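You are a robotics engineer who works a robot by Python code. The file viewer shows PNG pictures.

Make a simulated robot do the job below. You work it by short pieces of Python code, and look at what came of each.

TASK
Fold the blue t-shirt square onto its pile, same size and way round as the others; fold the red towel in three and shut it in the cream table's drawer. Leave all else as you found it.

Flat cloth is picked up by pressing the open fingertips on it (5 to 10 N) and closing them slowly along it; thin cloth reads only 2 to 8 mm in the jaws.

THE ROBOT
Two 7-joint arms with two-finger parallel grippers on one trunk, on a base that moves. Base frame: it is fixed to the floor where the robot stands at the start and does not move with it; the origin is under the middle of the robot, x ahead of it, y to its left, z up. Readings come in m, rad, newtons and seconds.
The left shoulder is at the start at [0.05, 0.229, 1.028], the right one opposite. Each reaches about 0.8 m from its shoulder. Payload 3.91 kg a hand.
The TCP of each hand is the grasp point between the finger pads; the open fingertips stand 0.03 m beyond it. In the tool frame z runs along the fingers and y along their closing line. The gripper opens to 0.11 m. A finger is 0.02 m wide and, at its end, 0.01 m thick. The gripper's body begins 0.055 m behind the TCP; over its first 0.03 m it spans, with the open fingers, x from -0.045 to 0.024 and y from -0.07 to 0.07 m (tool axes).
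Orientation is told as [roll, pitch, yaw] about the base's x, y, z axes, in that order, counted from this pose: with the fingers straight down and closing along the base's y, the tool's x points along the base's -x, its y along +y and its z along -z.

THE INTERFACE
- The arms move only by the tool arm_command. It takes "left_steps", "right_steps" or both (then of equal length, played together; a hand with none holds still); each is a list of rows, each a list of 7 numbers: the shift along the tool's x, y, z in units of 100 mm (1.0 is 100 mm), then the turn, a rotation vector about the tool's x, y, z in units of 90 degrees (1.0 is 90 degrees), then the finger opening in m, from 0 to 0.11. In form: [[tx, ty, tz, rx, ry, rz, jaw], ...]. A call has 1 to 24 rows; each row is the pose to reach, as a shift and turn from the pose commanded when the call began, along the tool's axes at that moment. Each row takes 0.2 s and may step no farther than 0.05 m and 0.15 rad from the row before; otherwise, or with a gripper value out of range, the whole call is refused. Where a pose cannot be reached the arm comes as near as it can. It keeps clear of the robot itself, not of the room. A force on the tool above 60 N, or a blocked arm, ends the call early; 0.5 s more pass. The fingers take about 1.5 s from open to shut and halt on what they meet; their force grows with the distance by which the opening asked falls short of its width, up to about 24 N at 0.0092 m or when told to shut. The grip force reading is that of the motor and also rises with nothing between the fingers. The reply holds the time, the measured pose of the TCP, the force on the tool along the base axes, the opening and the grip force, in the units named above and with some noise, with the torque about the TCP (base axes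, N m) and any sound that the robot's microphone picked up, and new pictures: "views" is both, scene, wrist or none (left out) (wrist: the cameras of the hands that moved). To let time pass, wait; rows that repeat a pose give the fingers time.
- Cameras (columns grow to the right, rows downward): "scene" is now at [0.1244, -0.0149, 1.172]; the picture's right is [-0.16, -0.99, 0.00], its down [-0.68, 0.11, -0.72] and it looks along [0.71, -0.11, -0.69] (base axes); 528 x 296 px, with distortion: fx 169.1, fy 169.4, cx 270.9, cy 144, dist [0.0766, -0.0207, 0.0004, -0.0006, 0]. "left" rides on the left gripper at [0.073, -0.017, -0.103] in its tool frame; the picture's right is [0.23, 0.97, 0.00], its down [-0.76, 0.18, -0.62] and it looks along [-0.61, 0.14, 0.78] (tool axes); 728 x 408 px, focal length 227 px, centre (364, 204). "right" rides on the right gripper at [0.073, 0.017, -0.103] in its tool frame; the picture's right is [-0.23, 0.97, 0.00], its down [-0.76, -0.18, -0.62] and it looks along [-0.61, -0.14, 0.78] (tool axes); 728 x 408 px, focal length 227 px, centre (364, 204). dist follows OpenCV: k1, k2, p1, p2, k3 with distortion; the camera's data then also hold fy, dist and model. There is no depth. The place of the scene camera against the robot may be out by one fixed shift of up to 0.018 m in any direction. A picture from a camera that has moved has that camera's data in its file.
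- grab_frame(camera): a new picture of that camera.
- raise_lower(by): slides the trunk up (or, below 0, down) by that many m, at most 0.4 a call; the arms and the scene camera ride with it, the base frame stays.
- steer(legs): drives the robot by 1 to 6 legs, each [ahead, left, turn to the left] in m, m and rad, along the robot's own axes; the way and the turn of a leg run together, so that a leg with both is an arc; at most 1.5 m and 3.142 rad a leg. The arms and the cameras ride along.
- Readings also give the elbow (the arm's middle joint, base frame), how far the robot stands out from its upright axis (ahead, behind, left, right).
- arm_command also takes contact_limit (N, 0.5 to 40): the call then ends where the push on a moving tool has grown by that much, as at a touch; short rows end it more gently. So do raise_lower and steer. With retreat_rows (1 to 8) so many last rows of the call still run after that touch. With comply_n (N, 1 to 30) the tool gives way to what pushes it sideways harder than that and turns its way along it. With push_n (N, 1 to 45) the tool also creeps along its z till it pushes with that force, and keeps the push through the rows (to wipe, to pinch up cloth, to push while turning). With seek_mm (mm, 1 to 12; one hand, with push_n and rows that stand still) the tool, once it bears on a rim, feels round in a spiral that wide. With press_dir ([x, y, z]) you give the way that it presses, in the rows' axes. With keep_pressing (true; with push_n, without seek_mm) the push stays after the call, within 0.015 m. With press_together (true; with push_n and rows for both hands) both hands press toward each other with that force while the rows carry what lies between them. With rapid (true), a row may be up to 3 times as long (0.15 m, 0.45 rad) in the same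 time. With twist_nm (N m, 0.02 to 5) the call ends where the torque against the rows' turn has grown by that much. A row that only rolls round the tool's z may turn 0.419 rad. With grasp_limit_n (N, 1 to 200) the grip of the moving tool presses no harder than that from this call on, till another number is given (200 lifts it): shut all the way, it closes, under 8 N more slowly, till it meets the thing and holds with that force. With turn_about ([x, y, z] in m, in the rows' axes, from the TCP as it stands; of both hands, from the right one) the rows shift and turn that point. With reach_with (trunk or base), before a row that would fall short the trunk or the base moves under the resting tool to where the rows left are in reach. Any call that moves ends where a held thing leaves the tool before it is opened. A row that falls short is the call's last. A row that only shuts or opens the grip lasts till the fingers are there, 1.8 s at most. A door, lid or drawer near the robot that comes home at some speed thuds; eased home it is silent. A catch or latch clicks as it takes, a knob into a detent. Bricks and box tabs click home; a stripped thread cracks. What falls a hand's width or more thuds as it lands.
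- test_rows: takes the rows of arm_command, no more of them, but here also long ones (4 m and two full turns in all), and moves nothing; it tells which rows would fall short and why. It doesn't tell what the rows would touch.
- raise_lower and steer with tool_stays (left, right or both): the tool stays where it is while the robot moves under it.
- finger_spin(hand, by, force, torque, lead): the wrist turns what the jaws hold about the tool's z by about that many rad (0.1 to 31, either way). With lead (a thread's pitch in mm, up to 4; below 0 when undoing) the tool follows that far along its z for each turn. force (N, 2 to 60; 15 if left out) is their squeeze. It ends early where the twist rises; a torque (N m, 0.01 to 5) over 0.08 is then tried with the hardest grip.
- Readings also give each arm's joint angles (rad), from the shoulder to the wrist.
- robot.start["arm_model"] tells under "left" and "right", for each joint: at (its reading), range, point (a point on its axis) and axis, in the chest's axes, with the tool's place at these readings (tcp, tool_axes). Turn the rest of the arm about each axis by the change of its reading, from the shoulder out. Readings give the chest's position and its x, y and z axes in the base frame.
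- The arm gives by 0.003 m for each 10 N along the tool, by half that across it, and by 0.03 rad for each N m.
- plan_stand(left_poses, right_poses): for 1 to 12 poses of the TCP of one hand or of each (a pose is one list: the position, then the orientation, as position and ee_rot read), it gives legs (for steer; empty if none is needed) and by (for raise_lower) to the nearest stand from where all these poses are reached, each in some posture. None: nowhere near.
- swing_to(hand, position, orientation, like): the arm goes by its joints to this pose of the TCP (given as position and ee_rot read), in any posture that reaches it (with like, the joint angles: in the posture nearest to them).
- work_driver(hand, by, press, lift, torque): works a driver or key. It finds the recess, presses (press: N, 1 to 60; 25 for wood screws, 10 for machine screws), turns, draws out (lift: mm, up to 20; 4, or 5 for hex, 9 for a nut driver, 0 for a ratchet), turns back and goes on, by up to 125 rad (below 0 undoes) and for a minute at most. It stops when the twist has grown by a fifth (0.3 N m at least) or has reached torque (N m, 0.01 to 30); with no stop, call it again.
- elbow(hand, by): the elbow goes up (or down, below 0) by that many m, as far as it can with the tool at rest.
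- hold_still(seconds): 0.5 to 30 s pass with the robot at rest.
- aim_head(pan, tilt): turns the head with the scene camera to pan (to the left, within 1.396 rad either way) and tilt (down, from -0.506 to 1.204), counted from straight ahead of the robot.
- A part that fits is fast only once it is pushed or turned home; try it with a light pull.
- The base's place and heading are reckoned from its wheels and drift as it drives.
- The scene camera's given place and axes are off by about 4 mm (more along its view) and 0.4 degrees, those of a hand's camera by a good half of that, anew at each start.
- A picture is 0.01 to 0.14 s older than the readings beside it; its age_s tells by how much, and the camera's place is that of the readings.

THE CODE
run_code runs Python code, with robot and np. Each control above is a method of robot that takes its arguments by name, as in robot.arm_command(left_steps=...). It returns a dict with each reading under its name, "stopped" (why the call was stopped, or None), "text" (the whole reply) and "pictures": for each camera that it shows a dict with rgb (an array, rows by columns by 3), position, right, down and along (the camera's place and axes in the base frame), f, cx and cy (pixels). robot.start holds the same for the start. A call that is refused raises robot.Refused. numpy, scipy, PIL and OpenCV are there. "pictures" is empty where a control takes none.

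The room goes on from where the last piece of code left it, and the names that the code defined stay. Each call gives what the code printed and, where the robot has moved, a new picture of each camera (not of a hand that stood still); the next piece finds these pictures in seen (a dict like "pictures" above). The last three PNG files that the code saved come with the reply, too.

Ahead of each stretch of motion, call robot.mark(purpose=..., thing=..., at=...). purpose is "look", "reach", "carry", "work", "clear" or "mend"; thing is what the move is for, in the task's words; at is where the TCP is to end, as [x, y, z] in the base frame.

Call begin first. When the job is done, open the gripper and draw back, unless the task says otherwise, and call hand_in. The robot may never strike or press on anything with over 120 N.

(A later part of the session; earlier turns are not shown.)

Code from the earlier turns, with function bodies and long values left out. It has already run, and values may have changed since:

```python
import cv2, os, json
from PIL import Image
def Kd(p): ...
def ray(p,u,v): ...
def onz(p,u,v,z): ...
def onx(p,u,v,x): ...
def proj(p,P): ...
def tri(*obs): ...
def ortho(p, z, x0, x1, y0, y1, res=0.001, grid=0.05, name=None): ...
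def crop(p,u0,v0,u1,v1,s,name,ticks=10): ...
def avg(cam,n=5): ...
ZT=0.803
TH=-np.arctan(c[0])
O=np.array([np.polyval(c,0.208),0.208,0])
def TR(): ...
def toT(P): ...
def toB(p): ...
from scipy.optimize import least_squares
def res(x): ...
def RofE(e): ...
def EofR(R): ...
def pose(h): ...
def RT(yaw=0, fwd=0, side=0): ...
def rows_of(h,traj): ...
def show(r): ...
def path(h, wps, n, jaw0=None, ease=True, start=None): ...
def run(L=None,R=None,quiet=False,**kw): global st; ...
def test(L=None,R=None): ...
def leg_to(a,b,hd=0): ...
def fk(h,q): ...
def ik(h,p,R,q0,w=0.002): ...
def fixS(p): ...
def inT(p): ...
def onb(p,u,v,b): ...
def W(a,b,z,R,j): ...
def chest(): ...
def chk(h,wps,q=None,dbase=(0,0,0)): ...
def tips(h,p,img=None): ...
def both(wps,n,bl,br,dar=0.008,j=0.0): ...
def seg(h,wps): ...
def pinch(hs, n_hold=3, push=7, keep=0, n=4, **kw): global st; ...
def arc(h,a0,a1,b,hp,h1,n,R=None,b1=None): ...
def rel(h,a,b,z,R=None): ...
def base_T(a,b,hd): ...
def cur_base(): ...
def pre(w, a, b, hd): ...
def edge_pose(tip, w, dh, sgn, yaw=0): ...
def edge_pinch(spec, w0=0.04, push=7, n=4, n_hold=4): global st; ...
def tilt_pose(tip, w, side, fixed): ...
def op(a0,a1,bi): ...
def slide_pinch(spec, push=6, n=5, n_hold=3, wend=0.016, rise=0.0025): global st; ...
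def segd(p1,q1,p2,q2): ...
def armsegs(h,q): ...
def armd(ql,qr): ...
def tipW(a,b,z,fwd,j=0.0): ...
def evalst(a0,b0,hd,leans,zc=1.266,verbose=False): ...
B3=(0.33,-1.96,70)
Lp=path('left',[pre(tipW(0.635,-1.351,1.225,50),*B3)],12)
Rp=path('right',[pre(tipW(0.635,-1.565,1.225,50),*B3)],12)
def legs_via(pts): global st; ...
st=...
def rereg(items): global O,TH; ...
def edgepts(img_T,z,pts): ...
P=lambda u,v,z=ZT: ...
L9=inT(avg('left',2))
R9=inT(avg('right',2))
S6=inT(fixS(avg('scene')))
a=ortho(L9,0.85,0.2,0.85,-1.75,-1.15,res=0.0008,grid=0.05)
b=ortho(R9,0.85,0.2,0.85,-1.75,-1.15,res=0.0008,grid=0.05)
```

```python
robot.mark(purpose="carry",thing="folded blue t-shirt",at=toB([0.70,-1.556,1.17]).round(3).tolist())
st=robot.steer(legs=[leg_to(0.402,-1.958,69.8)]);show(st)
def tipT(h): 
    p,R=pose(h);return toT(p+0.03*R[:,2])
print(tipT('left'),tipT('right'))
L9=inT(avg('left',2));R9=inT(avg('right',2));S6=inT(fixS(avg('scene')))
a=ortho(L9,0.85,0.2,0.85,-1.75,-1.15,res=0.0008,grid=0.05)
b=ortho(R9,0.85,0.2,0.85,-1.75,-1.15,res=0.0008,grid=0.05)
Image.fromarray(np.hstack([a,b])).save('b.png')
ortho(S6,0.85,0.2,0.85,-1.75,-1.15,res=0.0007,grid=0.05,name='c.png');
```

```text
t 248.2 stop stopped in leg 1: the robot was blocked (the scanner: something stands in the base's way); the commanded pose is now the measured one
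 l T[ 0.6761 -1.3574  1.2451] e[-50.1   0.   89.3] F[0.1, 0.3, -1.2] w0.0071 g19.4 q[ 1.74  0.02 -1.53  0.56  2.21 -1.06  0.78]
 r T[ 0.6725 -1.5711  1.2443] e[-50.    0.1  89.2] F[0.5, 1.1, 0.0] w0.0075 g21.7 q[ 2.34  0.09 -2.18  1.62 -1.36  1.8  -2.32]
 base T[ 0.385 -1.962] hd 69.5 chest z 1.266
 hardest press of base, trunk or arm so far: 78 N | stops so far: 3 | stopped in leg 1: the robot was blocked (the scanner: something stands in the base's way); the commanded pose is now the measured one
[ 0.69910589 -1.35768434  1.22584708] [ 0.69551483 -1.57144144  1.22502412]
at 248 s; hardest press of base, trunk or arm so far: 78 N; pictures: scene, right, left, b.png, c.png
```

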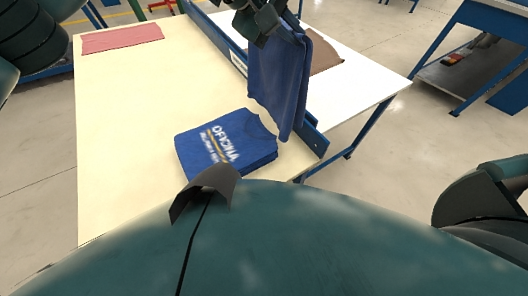

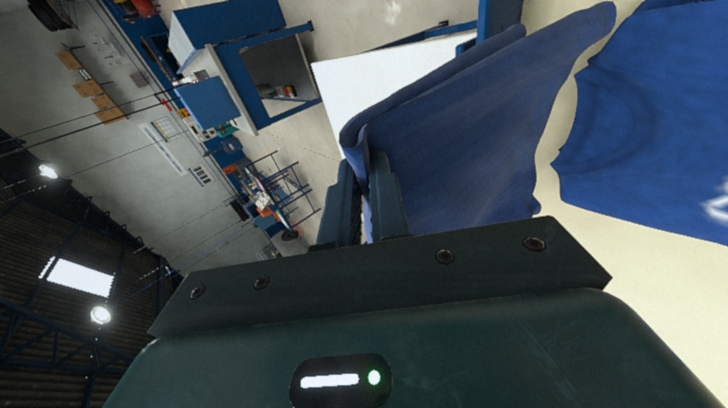

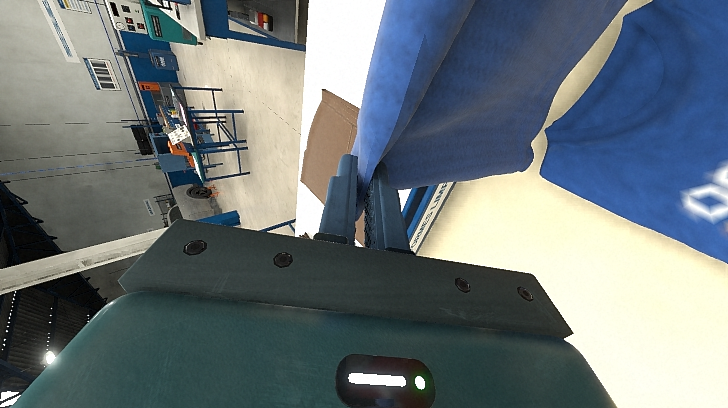

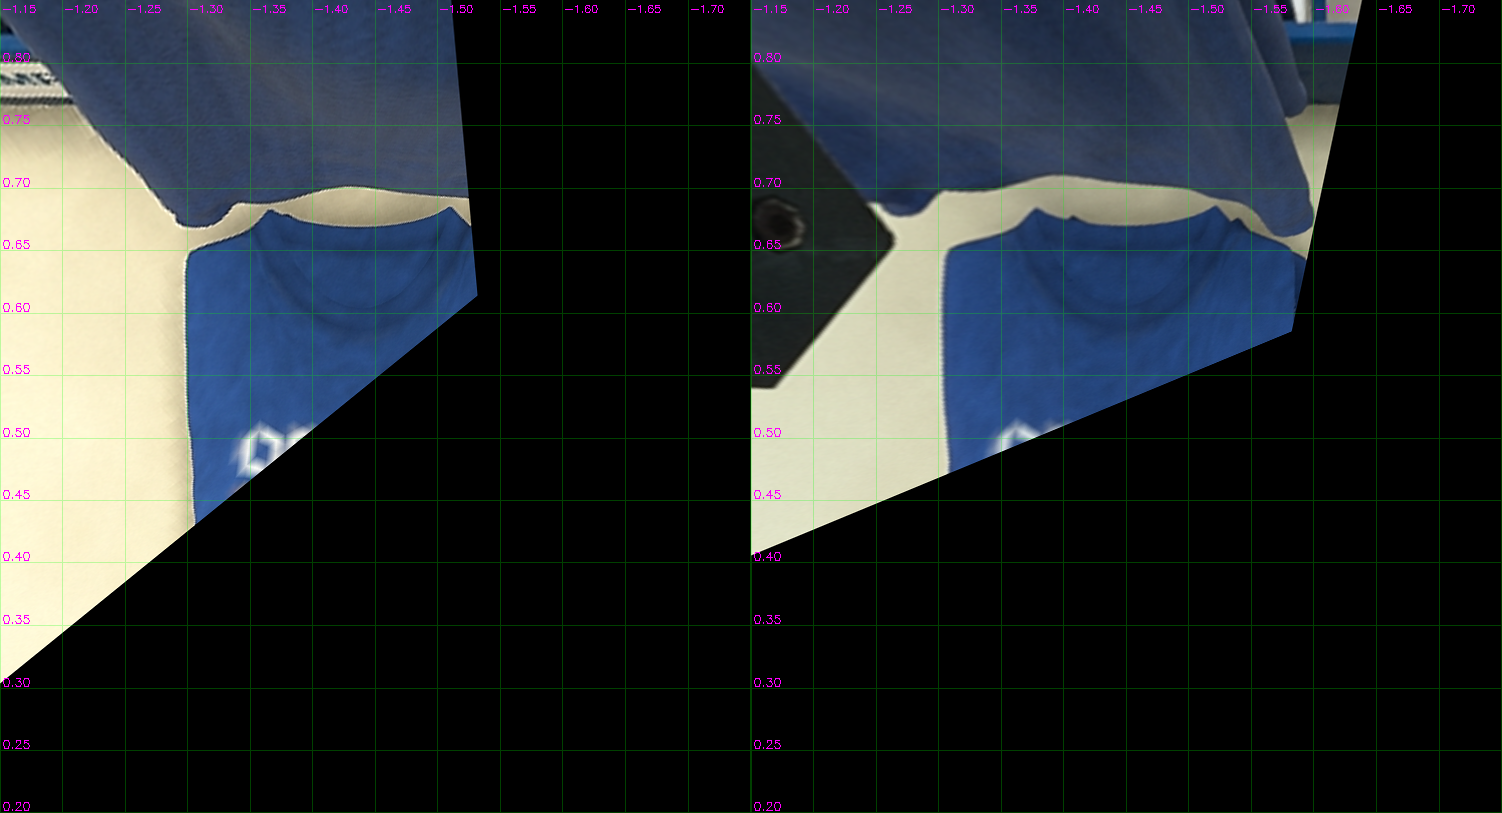

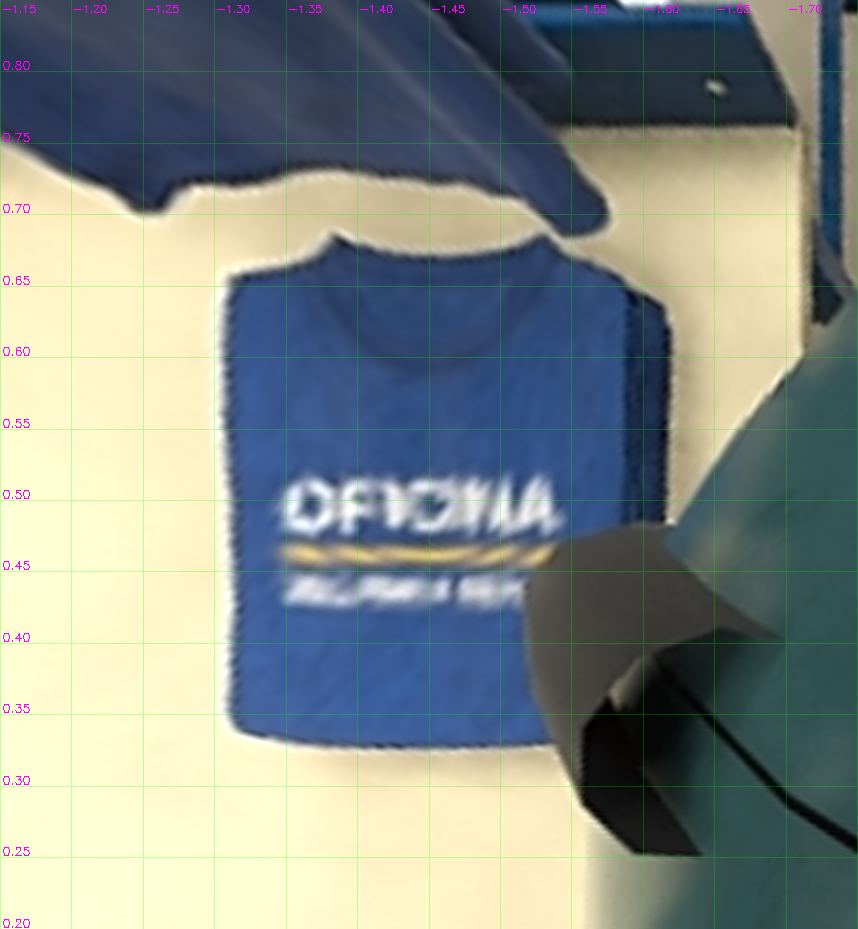

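```python
BLp,BRp=-1.338,-1.552
def evalst2(a0,b0,hd,pts,zc=1.266):
    p0,R0=base_T(a0,b0,hd);c=p0+[0,0,zc]
    ql=np.array(st['left_joint angles']);qr=np.array(st['right_joint angles'])
    for a,z,le in pts:
        w=tipW(a,BLp,z,le);ql,e1=ik('left',R0.T@(w[0]-c),R0.T@w[1],ql)
        w=tipW(a,BRp,z,le);qr,e2=ik('right',R0.T@(w[0]-c),R0.T@w[1],qr)
        print(a,z,le,round(e1,4),round(e2,4),round(armd(ql,qr),3),ql.round(2),qr.round(2))
evalst2(0.385,-1.962,69.5,[(0.72,1.21,60),(0.72,1.155,60),(0.635,1.15,50),(0.5,1.015,30),(0.43,0.945,15),(0.352,0.866,0)])
print()
evalst2(0.31,-1.965,69.5,[(0.645,1.155,60),(0.5,1.015,40),(0.352,0.866,15),(0.33,0.87,12)])
```

```text
0.72 1.21 60 0.0 0.0 0.141 [ 1.63 -0.04 -1.43  0.41  2.28 -0.97  0.59] [ 2.28  0.01 -2.29  1.59 -1.48  1.81 -2.31]
0.72 1.155 60 0.0 0.0 0.141 [ 1.54 -0.02 -1.43  0.46  2.27 -0.89  0.53] [ 2.18 -0.02 -2.33  1.61 -1.51  1.76 -2.21]
0.635 1.15 50 0.0 0.0 0.141 [ 1.62  0.27 -1.57  0.87  2.19 -0.93  0.76] [ 2.16 -0.1  -2.17  1.52 -1.37  1.77 -2.17]
0.5 1.015 30 0.0 0.0 0.141 [ 1.57  0.51 -1.79  1.11  2.03 -0.97  0.81] [ 1.87 -0.29 -2.11  1.35 -1.34  1.54 -2.  ]
0.43 0.945 15 0.0 0.0 0.141 [ 1.55  0.51 -1.93  1.1   1.91 -1.03  0.84] [ 1.69 -0.33 -2.09  1.25 -1.37  1.33 -1.98]
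0.352 0.866 0 0.0 0.0 0.141 [ 1.47  0.48 -2.07  1.01  1.8  -1.06  0.85] [ 1.39 -0.38 -2.02  1.06 -1.53  1.16 -2.03]

0.645 1.155 60 0.0 0.0 0.141 [ 1.54 -0.04 -1.42  0.41  2.28 -0.92  0.51] [ 2.18 -0.02 -2.33  1.59 -1.51  1.75 -2.22]
0.5 1.015 40 0.0 0.0 0.141 [ 1.48  0.36 -1.69  0.93  2.11 -0.87  0.7 ] [ 1.88 -0.22 -2.21  1.42 -1.42  1.59 -2.02]
0.352 0.866 15 0.0 0.0 0.141 [ 1.39  0.44 -1.94  0.92  1.92 -0.93  0.73] [ 1.46 -0.38 -2.15  1.08 -1.52  1.28 -2.01]
0.33 0.87 12 0.0 0.0 0.141 [ 1.42  0.47 -1.97  0.97  1.9  -0.96  0.76] [ 1.43 -0.38 -2.07  1.06 -1.57  1.3  -2.01]
at 248 s; hardest press of base, trunk or arm so far: 78 N; pictures: none, as the robot has not moved
```

```python
def both2(pts,n,j=0.0):
    return path('left',[tipW(a,BLp,z,le,j) for a,z,le in pts],n),path('right',[tipW(a,BRp,z,le,j) for a,z,le in pts],n)
robot.mark(purpose="carry",thing="folded blue t-shirt",at=toB([0.352,-1.552,0.897]).round(3).tolist())
Lp,Rp=both2([(0.718,1.20,58),(0.718,1.158,58)],7)
L2p=path('left',[tipW(a,BLp,z,le) for a,z,le in [(0.64,1.148,50),(0.5,1.017,30)]],12,start=Lp[-1][:2])
R2p=path('right',[tipW(a,BRp,z,le) for a,z,le in [(0.64,1.148,50),(0.5,1.017,30)]],12,start=Rp[-1][:2])
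test(Lp+L2p,Rp+R2p)
run(Lp+L2p,Rp+R2p)
L9=inT(avg('left',2));R9=inT(avg('right',2));S6=inT(fixS(avg('scene')))
crop(S6,140,30,360,200,6,'a.png',10);
```

```text
every row is in reach
t 252.7 stop None
 l T[ 0.485  -1.3383  1.0432] e[-29.8   0.1  90.1] F[-0.2, 0.2, -0.7] w0.0071 g19.9 q[ 1.57  0.51 -1.78  1.11  2.02 -0.98  0.81]
 r T[ 0.4856 -1.5519  1.0427] e[-30.1  -0.1  89.9] F[0.2, 1.0, -0.1] w0.0073 g20.8 q[ 1.83 -0.27 -2.06  1.34 -1.4   1.59 -1.99]
 base T[ 0.385 -1.962] hd 69.5 chest z 1.267
 left joints allow a turn about the tool's z of: [3.84, -2.443] | right joints allow a turn about the tool's z of: [3.491, -0.873] | hardest press of base, trunk or arm so far: 78 N | stops so far: 3
at 253 s; hardest press of base, trunk or arm so far: 78 N; pictures: scene, right, left, a.png
```

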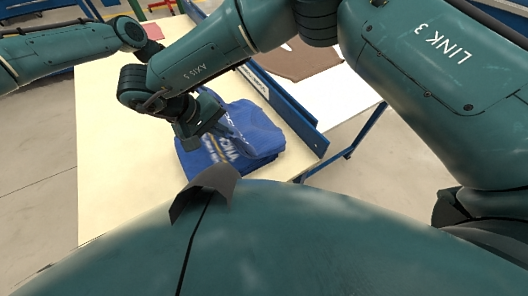

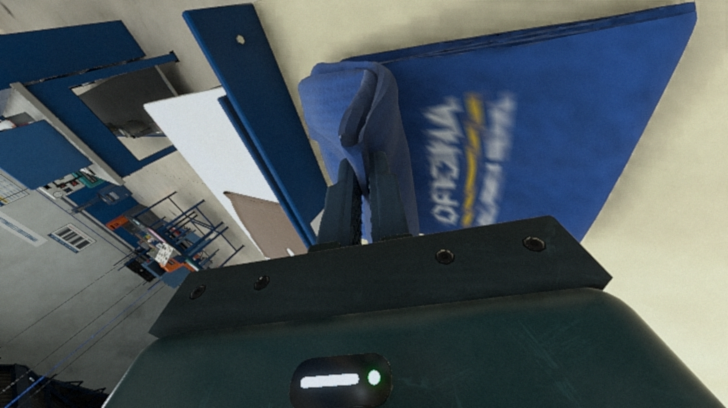

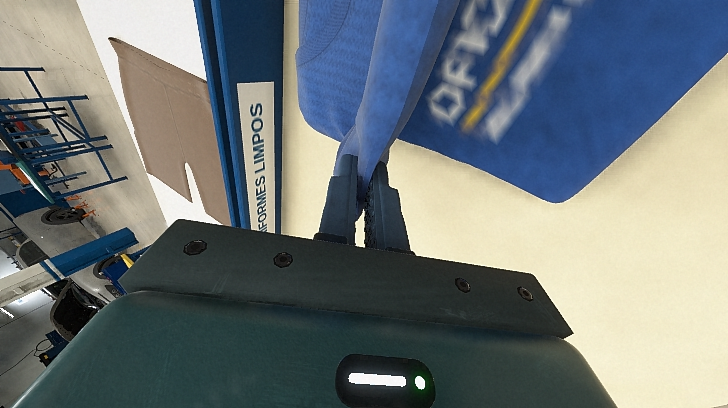

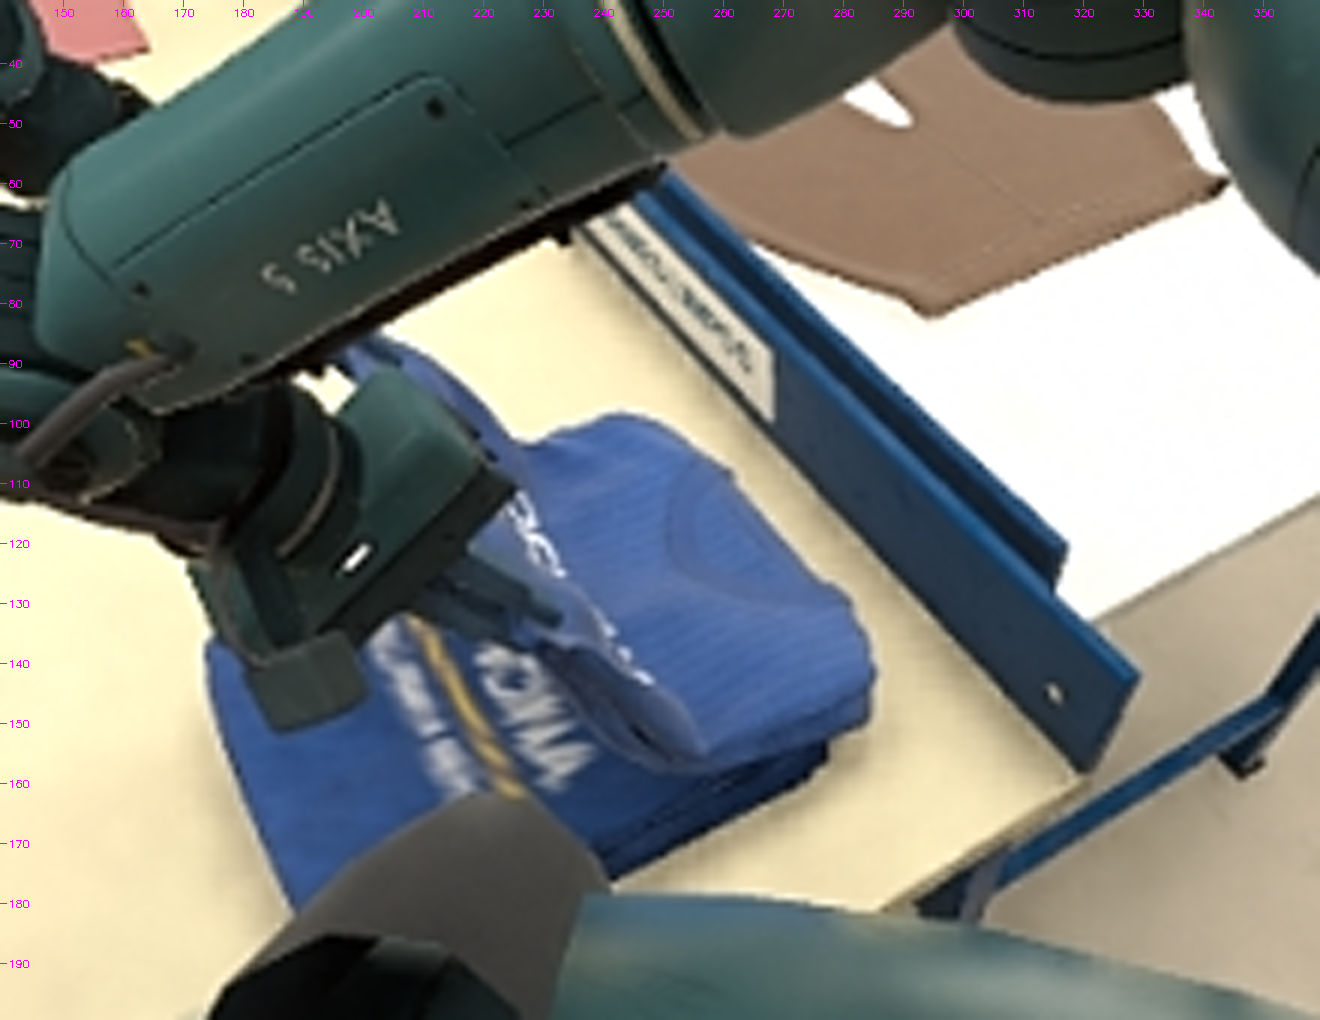

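```python
for z in (0.86,0.875):
    print(z,[onz(S6,u,v,z).round(3).tolist() for u,v in [(261,108),(278,127.5),(245,99),(285,141),(284,149),(255,155)]])
    print('  R',[onz(R9,u,v,z).round(3).tolist() for u,v in [(298,85),(318,65),(385,63)]],' L',[onz(L9,u,v,z).round(3).tolist() for u,v in [(296,55),(301,112),(335,140)]])
a=ortho(L9,0.87,0.2,0.85,-1.75,-1.15,res=0.0008,grid=0.05)
b=ortho(R9,0.87,0.2,0.85,-1.75,-1.15,res=0.0008,grid=0.05)
Image.fromarray(np.hstack([a,b])).save('b.png')
```

```text
0.86 [[0.711, -1.367, 0.86], [0.711, -1.505, 0.86], [0.678, -1.275, 0.86], [0.696, -1.577, 0.86], [0.671, -1.606, 0.86], [0.565, -1.57, 0.86]]
  R [[0.699, -1.578, 0.86], [0.65, -1.597, 0.86], [0.555, -1.586, 0.86]]  L [[0.705, -1.356, 0.86], [0.69, -1.283, 0.86], [0.622, -1.265, 0.86]]
0.875 [[0.703, -1.382, 0.875], [0.704, -1.515, 0.875], [0.671, -1.292, 0.875], [0.689, -1.586, 0.875], [0.664, -1.613, 0.875], [0.561, -1.579, 0.875]]
  R [[0.683, -1.581, 0.875], [0.637, -1.599, 0.875], [0.547, -1.588, 0.875]]  L [[0.691, -1.358, 0.875], [0.677, -1.29, 0.875], [0.612, -1.273, 0.875]]
at 253 s; hardest press of base, trunk or arm so far: 78 N; pictures: b.png
```

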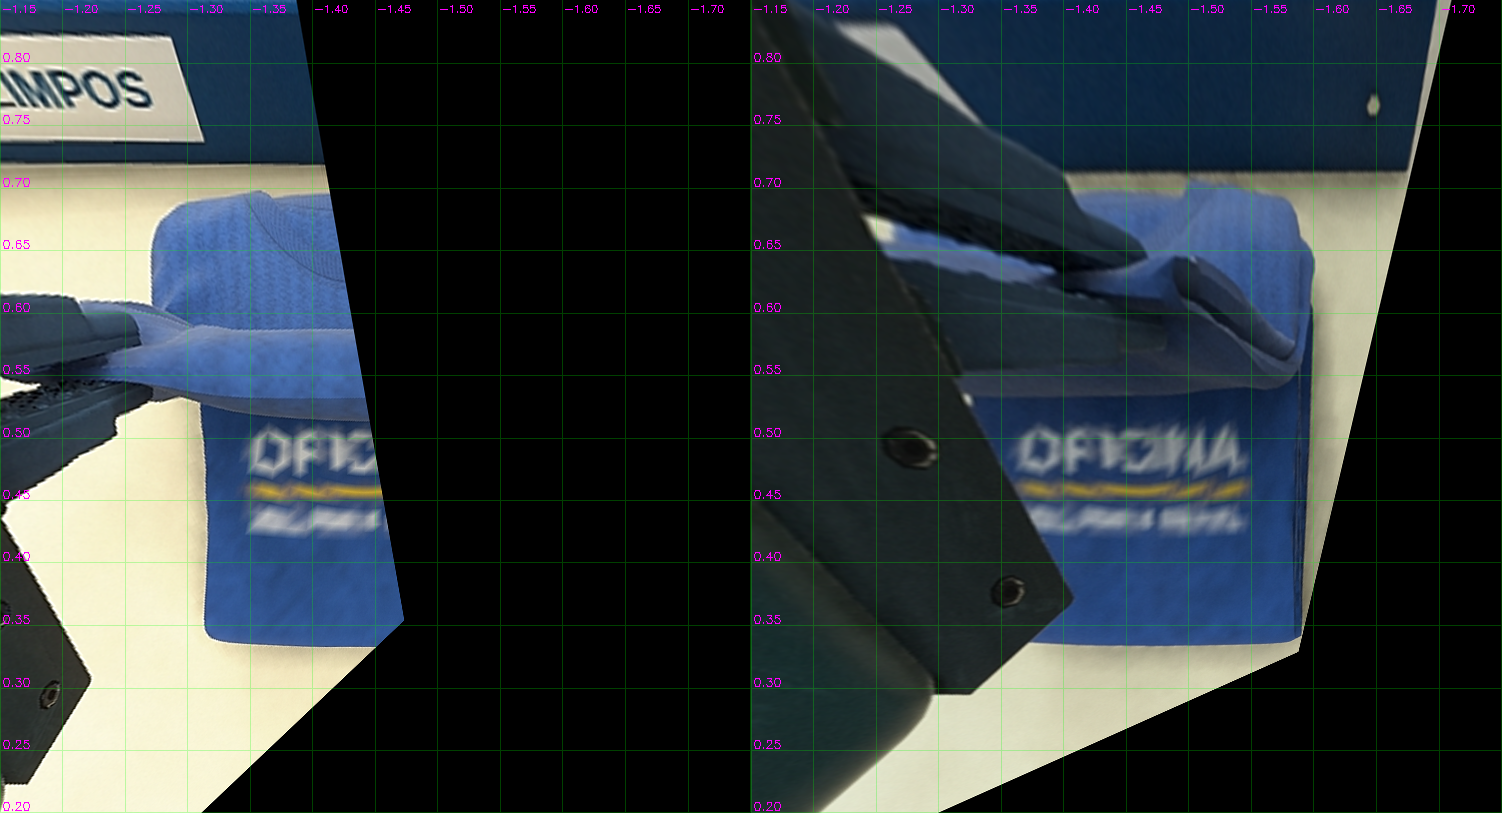

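```python
BLp,BRp=-1.340,-1.554
Lp,Rp=both2([(0.465,1.0,25),(0.41,0.93,13),(0.364,0.874,4)],13)
test(Lp,Rp);run(Lp,Rp)
L9=inT(avg('left',2));R9=inT(avg('right',2));S6=inT(fixS(avg('scene')))
a=ortho(L9,0.87,0.25,0.8,-1.7,-1.2,res=0.0007,grid=0.05)
b=ortho(R9,0.87,0.25,0.8,-1.7,-1.2,res=0.0007,grid=0.05)
Image.fromarray(np.hstack([a,b])).save('b.png')
crop(S6,140,60,360,220,6,'a.png',10);
```

```text
every row is in reach
t 256.4 stop None
 l T[ 0.3643 -1.339   0.9061] e[-4.6 -0.3 89.6] F[2.7, -1.6, 5.0] w0.0077 g20.3 q[ 1.46  0.52 -2.    1.04  1.8  -1.04  0.83]
 r T[ 0.3622 -1.5545  0.9054] e[-4.  -0.2 89.9] F[2.5, 0.4, 3.3] w0.0077 g21.6 q[ 1.38 -0.38 -1.98  1.07 -1.61  1.26 -2.01]
 base T[ 0.385 -1.962] hd 69.5 chest z 1.266
 left joints allow a turn about the tool's z of: [3.84, -2.269] | right joints allow a turn about the tool's z of: [5.061, -0.873] | hardest press of base, trunk or arm so far: 78 N | stops so far: 3
at 256 s; hardest press of base, trunk or arm so far: 78 N; pictures: scene, right, left, b.png, a.png
```

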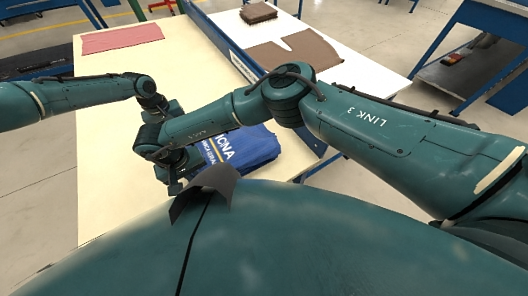

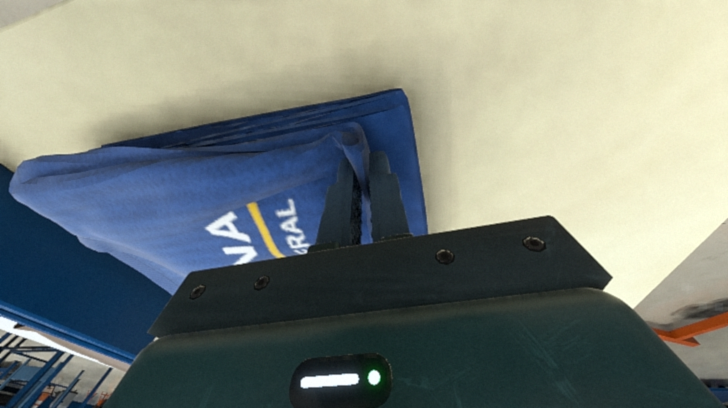

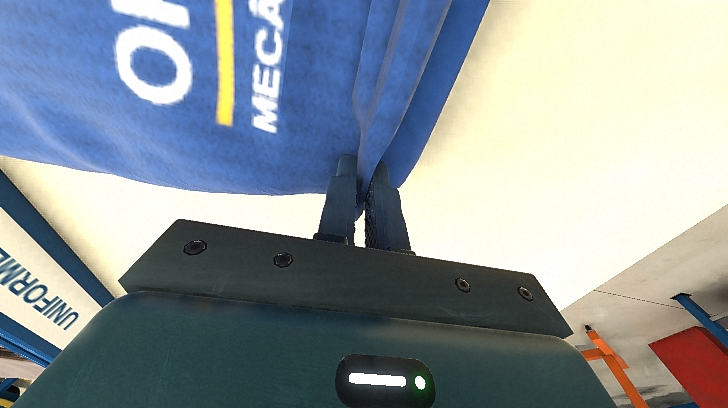

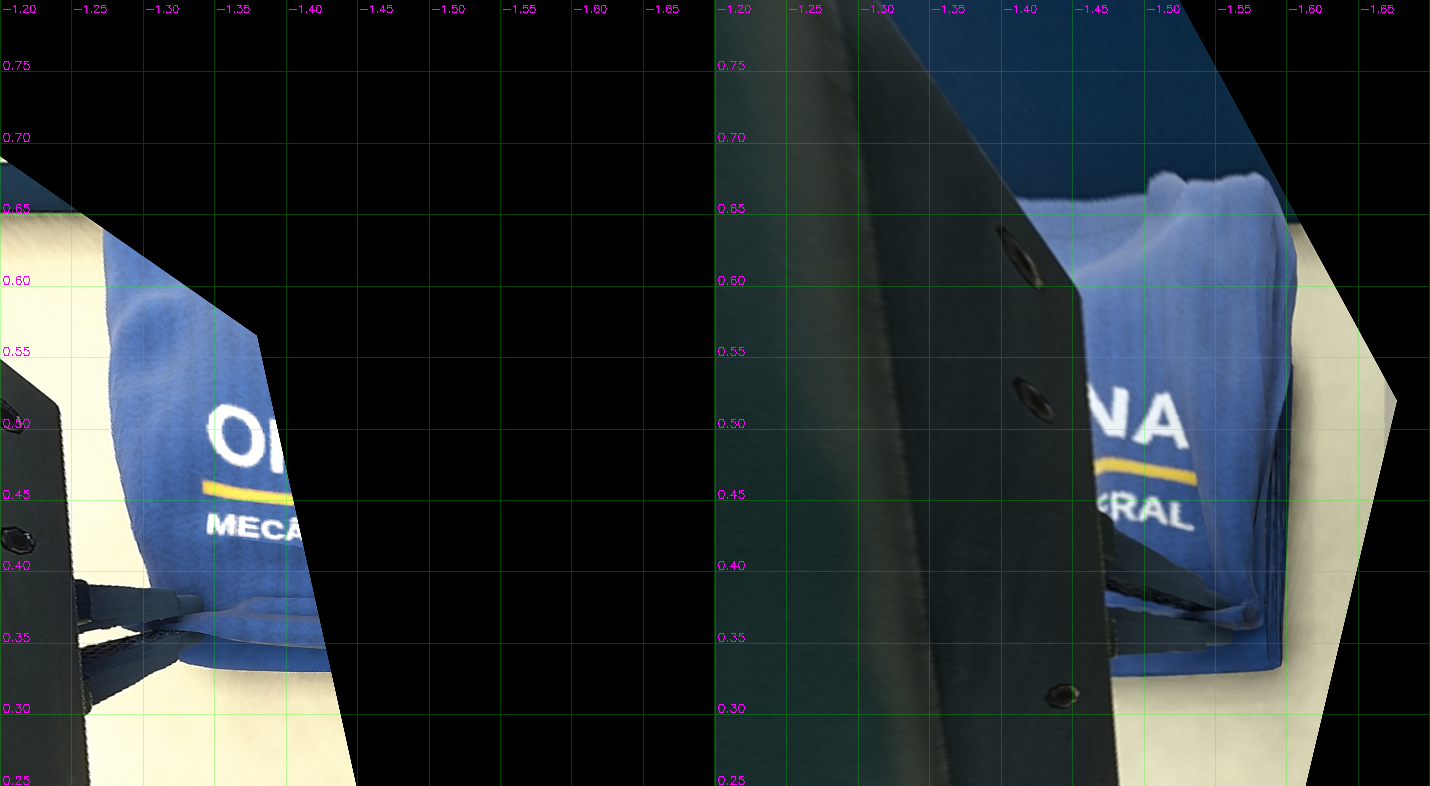

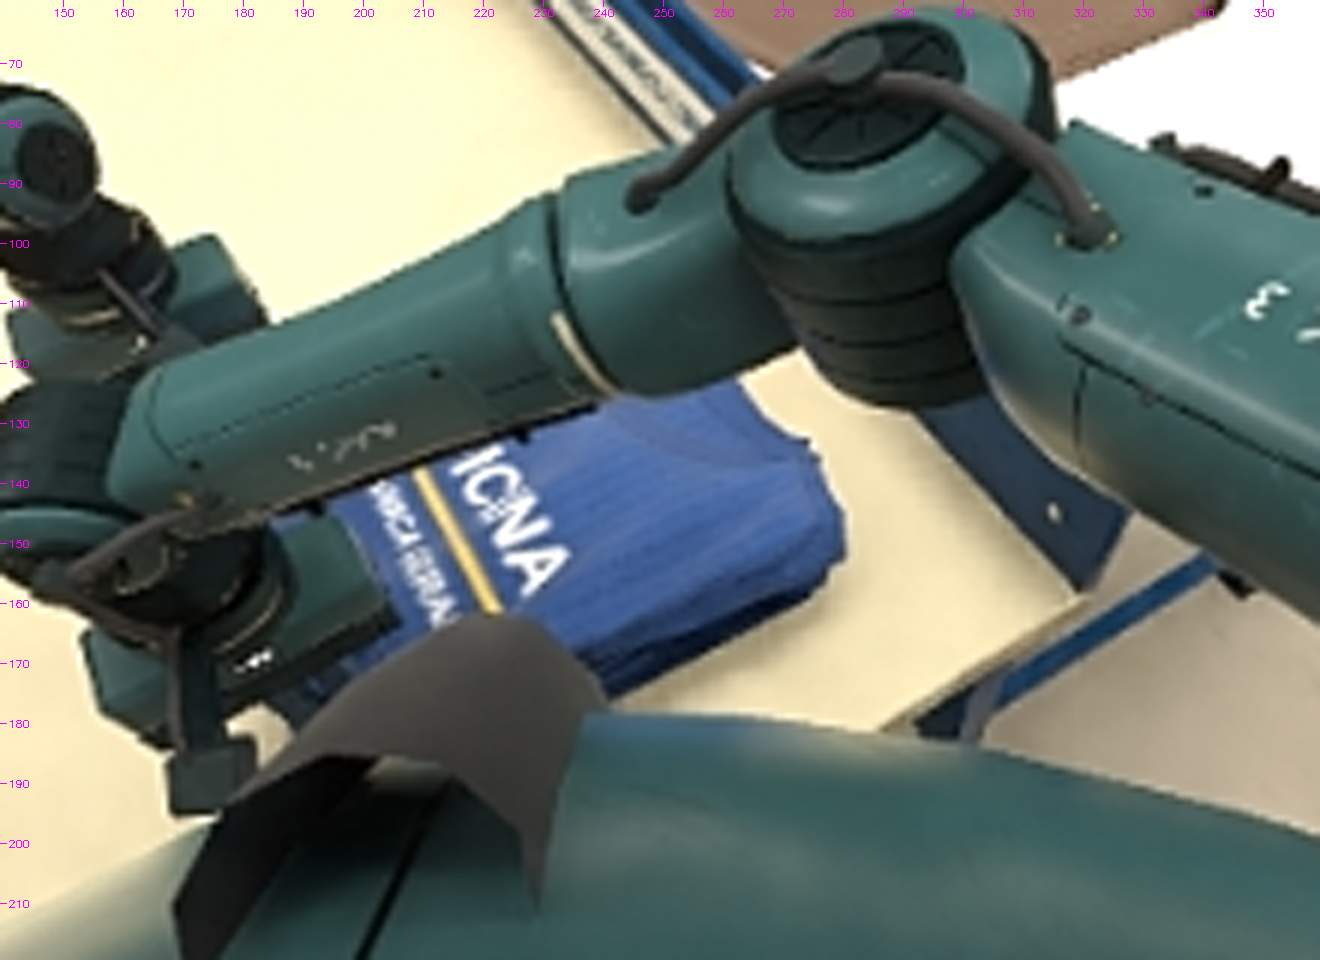

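```python
robot.mark(purpose="clear",thing="folded blue t-shirt",at=toB([0.33,-1.554,1.0]).round(3).tolist())
pts=[(0.361,0.879,3,0.016),(0.355,0.880,1,0.028),(0.348,0.881,-1,0.04),(0.342,0.882,-3,0.046),(0.335,0.885,-5,0.046),(0.327,0.892,-7,0.046),(0.324,0.91,-8,0.046),(0.328,0.94,-7,0.046),(0.338,0.975,-5,0.046),(0.35,1.0,-3,0.046)]
Lp=[tipW(a,BLp,z,le,j) for a,z,le,j in pts];Rp=[tipW(a,BRp,z,le,j) for a,z,le,j in pts]
test(Lp,Rp);run(Lp,Rp)
L9=inT(avg('left',2));R9=inT(avg('right',2));S6=inT(fixS(avg('scene')))
a=ortho(L9,0.875,0.25,0.8,-1.7,-1.2,res=0.0007,grid=0.05)
b=ortho(R9,0.875,0.25,0.8,-1.7,-1.2,res=0.0007,grid=0.05)
Image.fromarray(np.hstack([a,b])).save('b.png')
```

```text
every row is in reach
t 258.9 stop None
 l T[ 0.3501 -1.3399  1.0279] e[ 3.5  0.2 90.1] F[-0.6, -0.1, -0.3] w0.0462 g0.0 q[ 1.73  0.56 -2.04  1.19  1.82 -1.32  0.93]
 r T[ 0.3508 -1.553   1.0288] e[ 3.3  0.3 90.1] F[-0.1, -0.2, -0.4] w0.0461 g0.1 q[ 1.59 -0.27 -1.75  1.27 -1.47  1.35 -1.98]
 base T[ 0.385 -1.962] hd 69.5 chest z 1.266
 left joints allow a turn about the tool's z of: [3.84, -2.094] | right joints allow a turn about the tool's z of: [5.061, -1.047] | hardest press of base, trunk or arm so far: 78 N | stops so far: 3
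at 259 s; hardest press of base, trunk or arm so far: 78 N; pictures: scene, right, left, b.png
```

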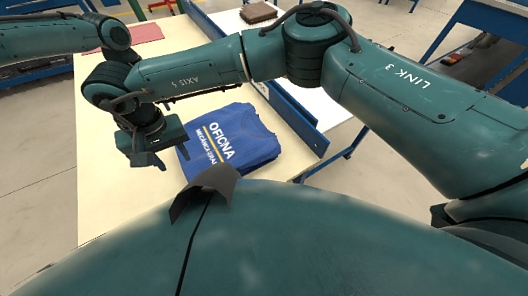

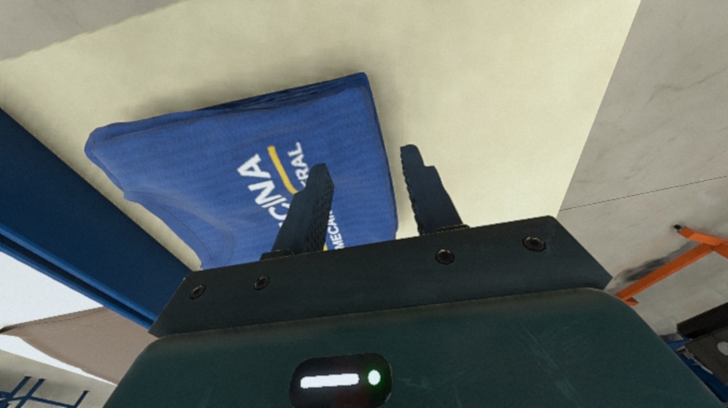

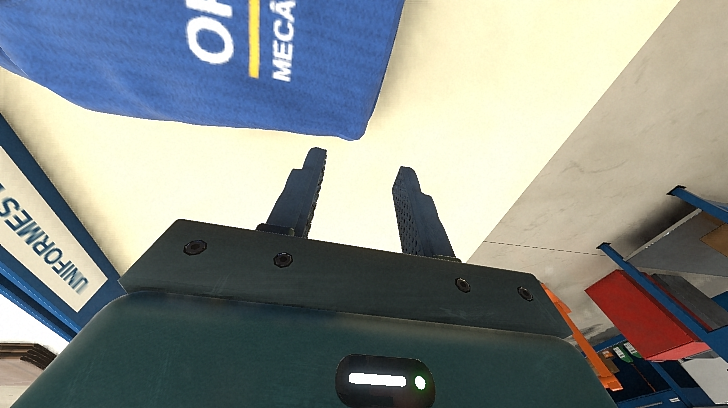

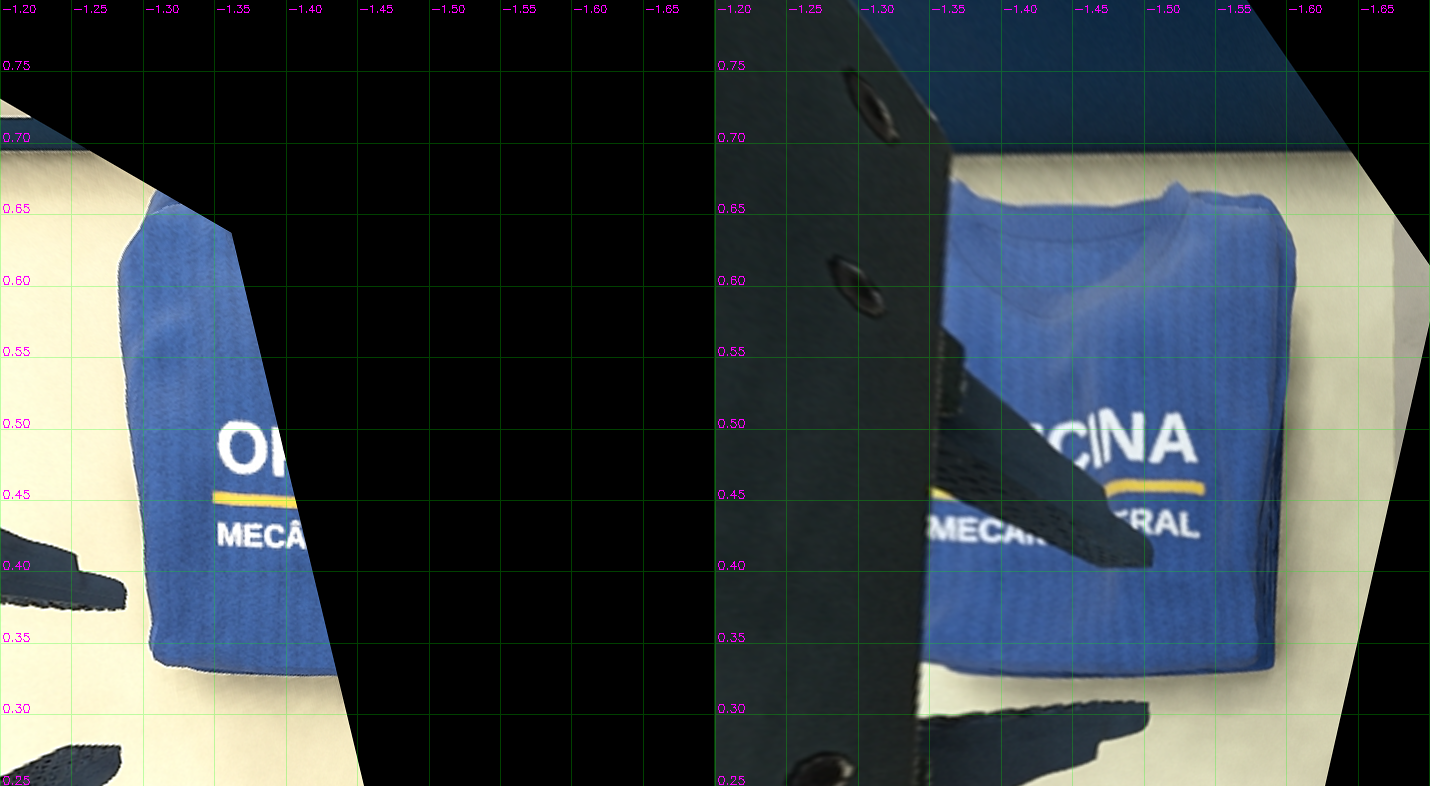

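```python
import inspect
show(st)
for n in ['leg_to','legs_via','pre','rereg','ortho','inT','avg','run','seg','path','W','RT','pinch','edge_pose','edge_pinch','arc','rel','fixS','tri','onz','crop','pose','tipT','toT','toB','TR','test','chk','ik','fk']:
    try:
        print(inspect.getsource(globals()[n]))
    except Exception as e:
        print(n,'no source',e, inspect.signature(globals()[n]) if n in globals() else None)
```

```text
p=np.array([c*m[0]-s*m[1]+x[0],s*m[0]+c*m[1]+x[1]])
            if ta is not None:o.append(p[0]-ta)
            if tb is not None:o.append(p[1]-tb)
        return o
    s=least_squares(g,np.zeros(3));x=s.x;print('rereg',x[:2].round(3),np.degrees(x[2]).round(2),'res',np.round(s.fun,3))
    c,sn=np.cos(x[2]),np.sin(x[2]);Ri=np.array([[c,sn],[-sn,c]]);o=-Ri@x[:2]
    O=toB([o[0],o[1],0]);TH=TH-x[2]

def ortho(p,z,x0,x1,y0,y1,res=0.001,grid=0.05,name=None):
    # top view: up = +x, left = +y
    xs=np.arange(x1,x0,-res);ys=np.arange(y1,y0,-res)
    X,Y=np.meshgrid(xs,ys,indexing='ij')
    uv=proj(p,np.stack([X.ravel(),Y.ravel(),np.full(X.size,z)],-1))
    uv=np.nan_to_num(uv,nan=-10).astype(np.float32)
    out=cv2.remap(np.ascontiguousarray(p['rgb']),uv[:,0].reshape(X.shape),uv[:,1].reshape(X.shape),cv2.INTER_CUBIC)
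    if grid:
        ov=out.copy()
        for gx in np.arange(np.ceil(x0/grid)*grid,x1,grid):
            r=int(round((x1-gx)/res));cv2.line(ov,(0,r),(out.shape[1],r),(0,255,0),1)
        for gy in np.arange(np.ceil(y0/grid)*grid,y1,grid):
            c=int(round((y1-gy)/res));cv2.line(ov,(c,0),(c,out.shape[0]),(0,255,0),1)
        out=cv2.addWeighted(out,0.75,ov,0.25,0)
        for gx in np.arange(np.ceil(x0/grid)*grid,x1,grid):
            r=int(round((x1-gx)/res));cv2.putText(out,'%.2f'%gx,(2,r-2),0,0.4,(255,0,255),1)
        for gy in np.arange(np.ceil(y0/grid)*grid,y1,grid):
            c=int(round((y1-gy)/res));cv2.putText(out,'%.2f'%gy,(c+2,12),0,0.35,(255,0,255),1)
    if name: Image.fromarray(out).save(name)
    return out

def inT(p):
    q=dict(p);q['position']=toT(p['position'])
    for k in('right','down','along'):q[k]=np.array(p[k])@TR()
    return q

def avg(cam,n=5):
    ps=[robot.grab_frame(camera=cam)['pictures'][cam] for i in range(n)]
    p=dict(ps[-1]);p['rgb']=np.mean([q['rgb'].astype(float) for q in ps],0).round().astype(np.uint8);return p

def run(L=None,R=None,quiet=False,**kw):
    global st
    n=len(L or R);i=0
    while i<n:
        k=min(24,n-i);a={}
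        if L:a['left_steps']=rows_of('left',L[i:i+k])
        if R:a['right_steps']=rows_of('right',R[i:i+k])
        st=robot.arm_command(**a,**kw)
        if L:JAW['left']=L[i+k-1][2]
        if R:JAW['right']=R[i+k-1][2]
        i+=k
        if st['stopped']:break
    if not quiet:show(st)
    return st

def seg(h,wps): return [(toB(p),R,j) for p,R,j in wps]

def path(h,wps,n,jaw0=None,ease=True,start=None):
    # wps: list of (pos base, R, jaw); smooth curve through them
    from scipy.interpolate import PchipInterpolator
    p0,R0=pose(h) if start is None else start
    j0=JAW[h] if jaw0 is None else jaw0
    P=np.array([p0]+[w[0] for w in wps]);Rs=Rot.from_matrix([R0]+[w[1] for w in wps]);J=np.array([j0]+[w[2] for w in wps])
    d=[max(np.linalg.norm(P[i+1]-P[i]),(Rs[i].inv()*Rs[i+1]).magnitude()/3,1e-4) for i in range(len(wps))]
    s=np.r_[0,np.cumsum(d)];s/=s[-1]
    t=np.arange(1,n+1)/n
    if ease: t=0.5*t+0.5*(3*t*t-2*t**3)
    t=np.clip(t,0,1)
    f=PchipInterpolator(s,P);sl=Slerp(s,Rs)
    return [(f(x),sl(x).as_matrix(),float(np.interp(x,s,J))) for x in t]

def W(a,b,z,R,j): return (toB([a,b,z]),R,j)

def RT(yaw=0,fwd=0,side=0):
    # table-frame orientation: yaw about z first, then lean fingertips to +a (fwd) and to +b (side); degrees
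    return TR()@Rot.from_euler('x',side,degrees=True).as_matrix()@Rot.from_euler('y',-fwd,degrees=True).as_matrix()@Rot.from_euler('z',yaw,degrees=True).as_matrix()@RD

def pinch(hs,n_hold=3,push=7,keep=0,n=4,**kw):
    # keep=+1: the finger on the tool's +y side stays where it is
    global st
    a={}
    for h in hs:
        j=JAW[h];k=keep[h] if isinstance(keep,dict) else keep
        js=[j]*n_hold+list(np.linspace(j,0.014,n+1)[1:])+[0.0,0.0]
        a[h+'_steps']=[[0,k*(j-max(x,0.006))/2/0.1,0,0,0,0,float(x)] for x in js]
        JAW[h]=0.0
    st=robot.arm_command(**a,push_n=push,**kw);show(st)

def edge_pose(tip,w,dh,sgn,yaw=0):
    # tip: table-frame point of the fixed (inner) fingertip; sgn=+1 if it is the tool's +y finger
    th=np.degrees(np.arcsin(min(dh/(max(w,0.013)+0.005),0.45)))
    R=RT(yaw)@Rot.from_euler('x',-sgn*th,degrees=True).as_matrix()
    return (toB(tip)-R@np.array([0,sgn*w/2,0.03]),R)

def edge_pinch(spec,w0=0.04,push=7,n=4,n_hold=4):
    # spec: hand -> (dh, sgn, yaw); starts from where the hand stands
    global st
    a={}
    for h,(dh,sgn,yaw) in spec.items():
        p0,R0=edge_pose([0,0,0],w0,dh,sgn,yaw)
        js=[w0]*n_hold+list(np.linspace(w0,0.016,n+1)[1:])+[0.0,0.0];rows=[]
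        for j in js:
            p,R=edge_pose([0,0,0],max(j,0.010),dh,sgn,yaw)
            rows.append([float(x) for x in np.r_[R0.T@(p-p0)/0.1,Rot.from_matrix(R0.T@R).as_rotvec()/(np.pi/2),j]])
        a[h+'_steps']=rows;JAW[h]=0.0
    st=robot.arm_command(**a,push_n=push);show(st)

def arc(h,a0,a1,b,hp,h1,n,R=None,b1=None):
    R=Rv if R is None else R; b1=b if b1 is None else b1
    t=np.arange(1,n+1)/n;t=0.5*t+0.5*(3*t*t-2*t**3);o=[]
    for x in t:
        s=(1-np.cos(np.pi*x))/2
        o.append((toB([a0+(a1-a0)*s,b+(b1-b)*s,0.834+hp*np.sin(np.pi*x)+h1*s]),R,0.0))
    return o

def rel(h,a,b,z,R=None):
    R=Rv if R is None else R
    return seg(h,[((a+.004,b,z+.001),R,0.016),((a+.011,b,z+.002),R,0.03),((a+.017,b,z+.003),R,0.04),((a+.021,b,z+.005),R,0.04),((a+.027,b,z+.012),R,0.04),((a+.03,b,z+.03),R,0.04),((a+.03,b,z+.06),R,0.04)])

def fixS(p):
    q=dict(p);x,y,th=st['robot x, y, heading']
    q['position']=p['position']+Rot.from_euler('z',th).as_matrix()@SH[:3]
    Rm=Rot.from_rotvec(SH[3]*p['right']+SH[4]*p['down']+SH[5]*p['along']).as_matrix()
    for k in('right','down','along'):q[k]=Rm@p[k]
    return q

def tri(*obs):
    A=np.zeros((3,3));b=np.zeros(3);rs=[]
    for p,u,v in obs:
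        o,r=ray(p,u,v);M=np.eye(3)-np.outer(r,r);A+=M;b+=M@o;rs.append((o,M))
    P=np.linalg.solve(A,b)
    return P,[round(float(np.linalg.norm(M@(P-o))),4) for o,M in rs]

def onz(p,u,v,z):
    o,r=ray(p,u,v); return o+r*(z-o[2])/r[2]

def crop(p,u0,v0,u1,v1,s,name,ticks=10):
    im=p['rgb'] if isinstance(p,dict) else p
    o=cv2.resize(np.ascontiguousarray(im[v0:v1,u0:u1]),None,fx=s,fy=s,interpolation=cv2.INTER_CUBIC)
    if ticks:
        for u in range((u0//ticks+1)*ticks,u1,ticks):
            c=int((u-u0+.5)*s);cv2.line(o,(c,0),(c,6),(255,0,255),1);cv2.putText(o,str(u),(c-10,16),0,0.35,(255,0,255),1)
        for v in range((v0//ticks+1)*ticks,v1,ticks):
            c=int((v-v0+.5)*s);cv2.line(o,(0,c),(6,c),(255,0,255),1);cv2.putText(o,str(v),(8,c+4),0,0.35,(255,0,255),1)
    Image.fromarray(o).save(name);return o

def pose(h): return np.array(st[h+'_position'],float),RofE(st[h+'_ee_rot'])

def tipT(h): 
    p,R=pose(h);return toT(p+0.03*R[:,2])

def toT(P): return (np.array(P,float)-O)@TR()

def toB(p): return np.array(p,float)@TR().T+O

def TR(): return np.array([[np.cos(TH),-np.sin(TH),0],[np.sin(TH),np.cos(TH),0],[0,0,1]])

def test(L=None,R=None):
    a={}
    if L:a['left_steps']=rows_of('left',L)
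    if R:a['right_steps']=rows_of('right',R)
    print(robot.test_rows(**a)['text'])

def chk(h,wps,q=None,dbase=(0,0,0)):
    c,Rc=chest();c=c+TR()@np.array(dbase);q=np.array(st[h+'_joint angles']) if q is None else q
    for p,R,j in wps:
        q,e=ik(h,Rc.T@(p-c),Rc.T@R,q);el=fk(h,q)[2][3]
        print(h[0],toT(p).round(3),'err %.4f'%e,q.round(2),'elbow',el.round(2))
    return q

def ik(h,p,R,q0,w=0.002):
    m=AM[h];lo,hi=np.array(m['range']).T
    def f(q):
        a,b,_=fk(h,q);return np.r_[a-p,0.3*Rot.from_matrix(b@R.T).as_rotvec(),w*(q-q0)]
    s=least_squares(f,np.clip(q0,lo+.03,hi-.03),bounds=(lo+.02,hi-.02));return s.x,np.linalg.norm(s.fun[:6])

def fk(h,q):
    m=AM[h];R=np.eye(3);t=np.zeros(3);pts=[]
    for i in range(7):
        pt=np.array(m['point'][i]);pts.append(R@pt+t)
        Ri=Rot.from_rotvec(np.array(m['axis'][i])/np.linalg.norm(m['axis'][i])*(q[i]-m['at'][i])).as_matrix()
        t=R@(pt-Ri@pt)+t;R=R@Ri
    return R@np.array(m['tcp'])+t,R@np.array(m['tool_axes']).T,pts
at 259 s; hardest press of base, trunk or arm so far: 78 N; pictures: none, as the robot has not moved
```

```python
show(st)
print(st['text'])
S=avg('scene',4);Lp=avg('left',3);Rp=avg('right',3)
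Image.fromarray(cv2.resize(S['rgb'],None,fx=2.5,fy=2.5,interpolation=cv2.INTER_CUBIC)).save('s.png')
Image.fromarray(Lp['rgb']).save('l.png');Image.fromarray(Rp['rgb']).save('r.png')
```

```text
t 258.9 stop None
 l T[ 0.3501 -1.3399  1.0279] e[ 3.5  0.2 90.1] F[-0.6, -0.1, -0.3] w0.0462 g0.0 q[ 1.73  0.56 -2.04  1.19  1.82 -1.32  0.93]
 r T[ 0.3508 -1.553   1.0288] e[ 3.3  0.3 90.1] F[-0.1, -0.2, -0.4] w0.0461 g0.1 q[ 1.59 -0.27 -1.75  1.27 -1.47  1.35 -1.98]
 base T[ 0.385 -1.962] hd 69.5 chest z 1.266
 left joints allow a turn about the tool's z of: [3.84, -2.094] | right joints allow a turn about the tool's z of: [5.061, -1.047] | hardest press of base, trunk or arm so far: 78 N | stops so far: 3
time_s: 258.9
left_position: [0.6606, -1.1472, 1.0279]
left_ee_rot: [0.061, 0.004, 1.405]
left_ft_force: [-0.6, -0.1, -0.3]
left_wrist_torque: [0.04, -0.09, -0.01]
left_gripper_width: 0.0462
left_grip_force: 0.0
left_joint angles: [1.733, 0.559, -2.044, 1.19, 1.819, -1.321, 0.929]
left_elbow: [0.426, -1.3, 1.3011]
right_position: [0.6257, -1.3575, 1.0288]
right_ee_rot: [0.058, 0.005, 1.405]
right_ft_force: [-0.1, -0.2, -0.4]
right_wrist_torque: [0.03, -0.02, -0.01]
right_gripper_width: 0.0461
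right_grip_force: 0.1
right_joint angles: [1.59, -0.267, -1.749, 1.269, -1.47, 1.349, -1.983]
right_elbow: [0.8749, -1.535, 1.2679]
left joints allow a turn about the tool's z of: [3.84, -2.094]
right joints allow a turn about the tool's z of: [5.061, -1.047]
trunk travel left (down, up): [-0.486, 0.017]
robot x, y, heading: [0.591, -1.7663, 1.045]
stands out: [0.62, 0.3, 0.45, 0.3]
chest position: [0.591, -1.7675, 1.2658]
chest axes: [[0.5042, 0.8636, 0.0], [-0.8636, 0.5042, -0.0001], [0.0, 0.0, 1.0]]
head pan, tilt: [-0.199, 0.949]
hardest press of base, trunk or arm so far: 78 N
stops so far: 3
at 259 s; hardest press of base, trunk or arm so far: 78 N; pictures: s.png, l.png, r.png
```

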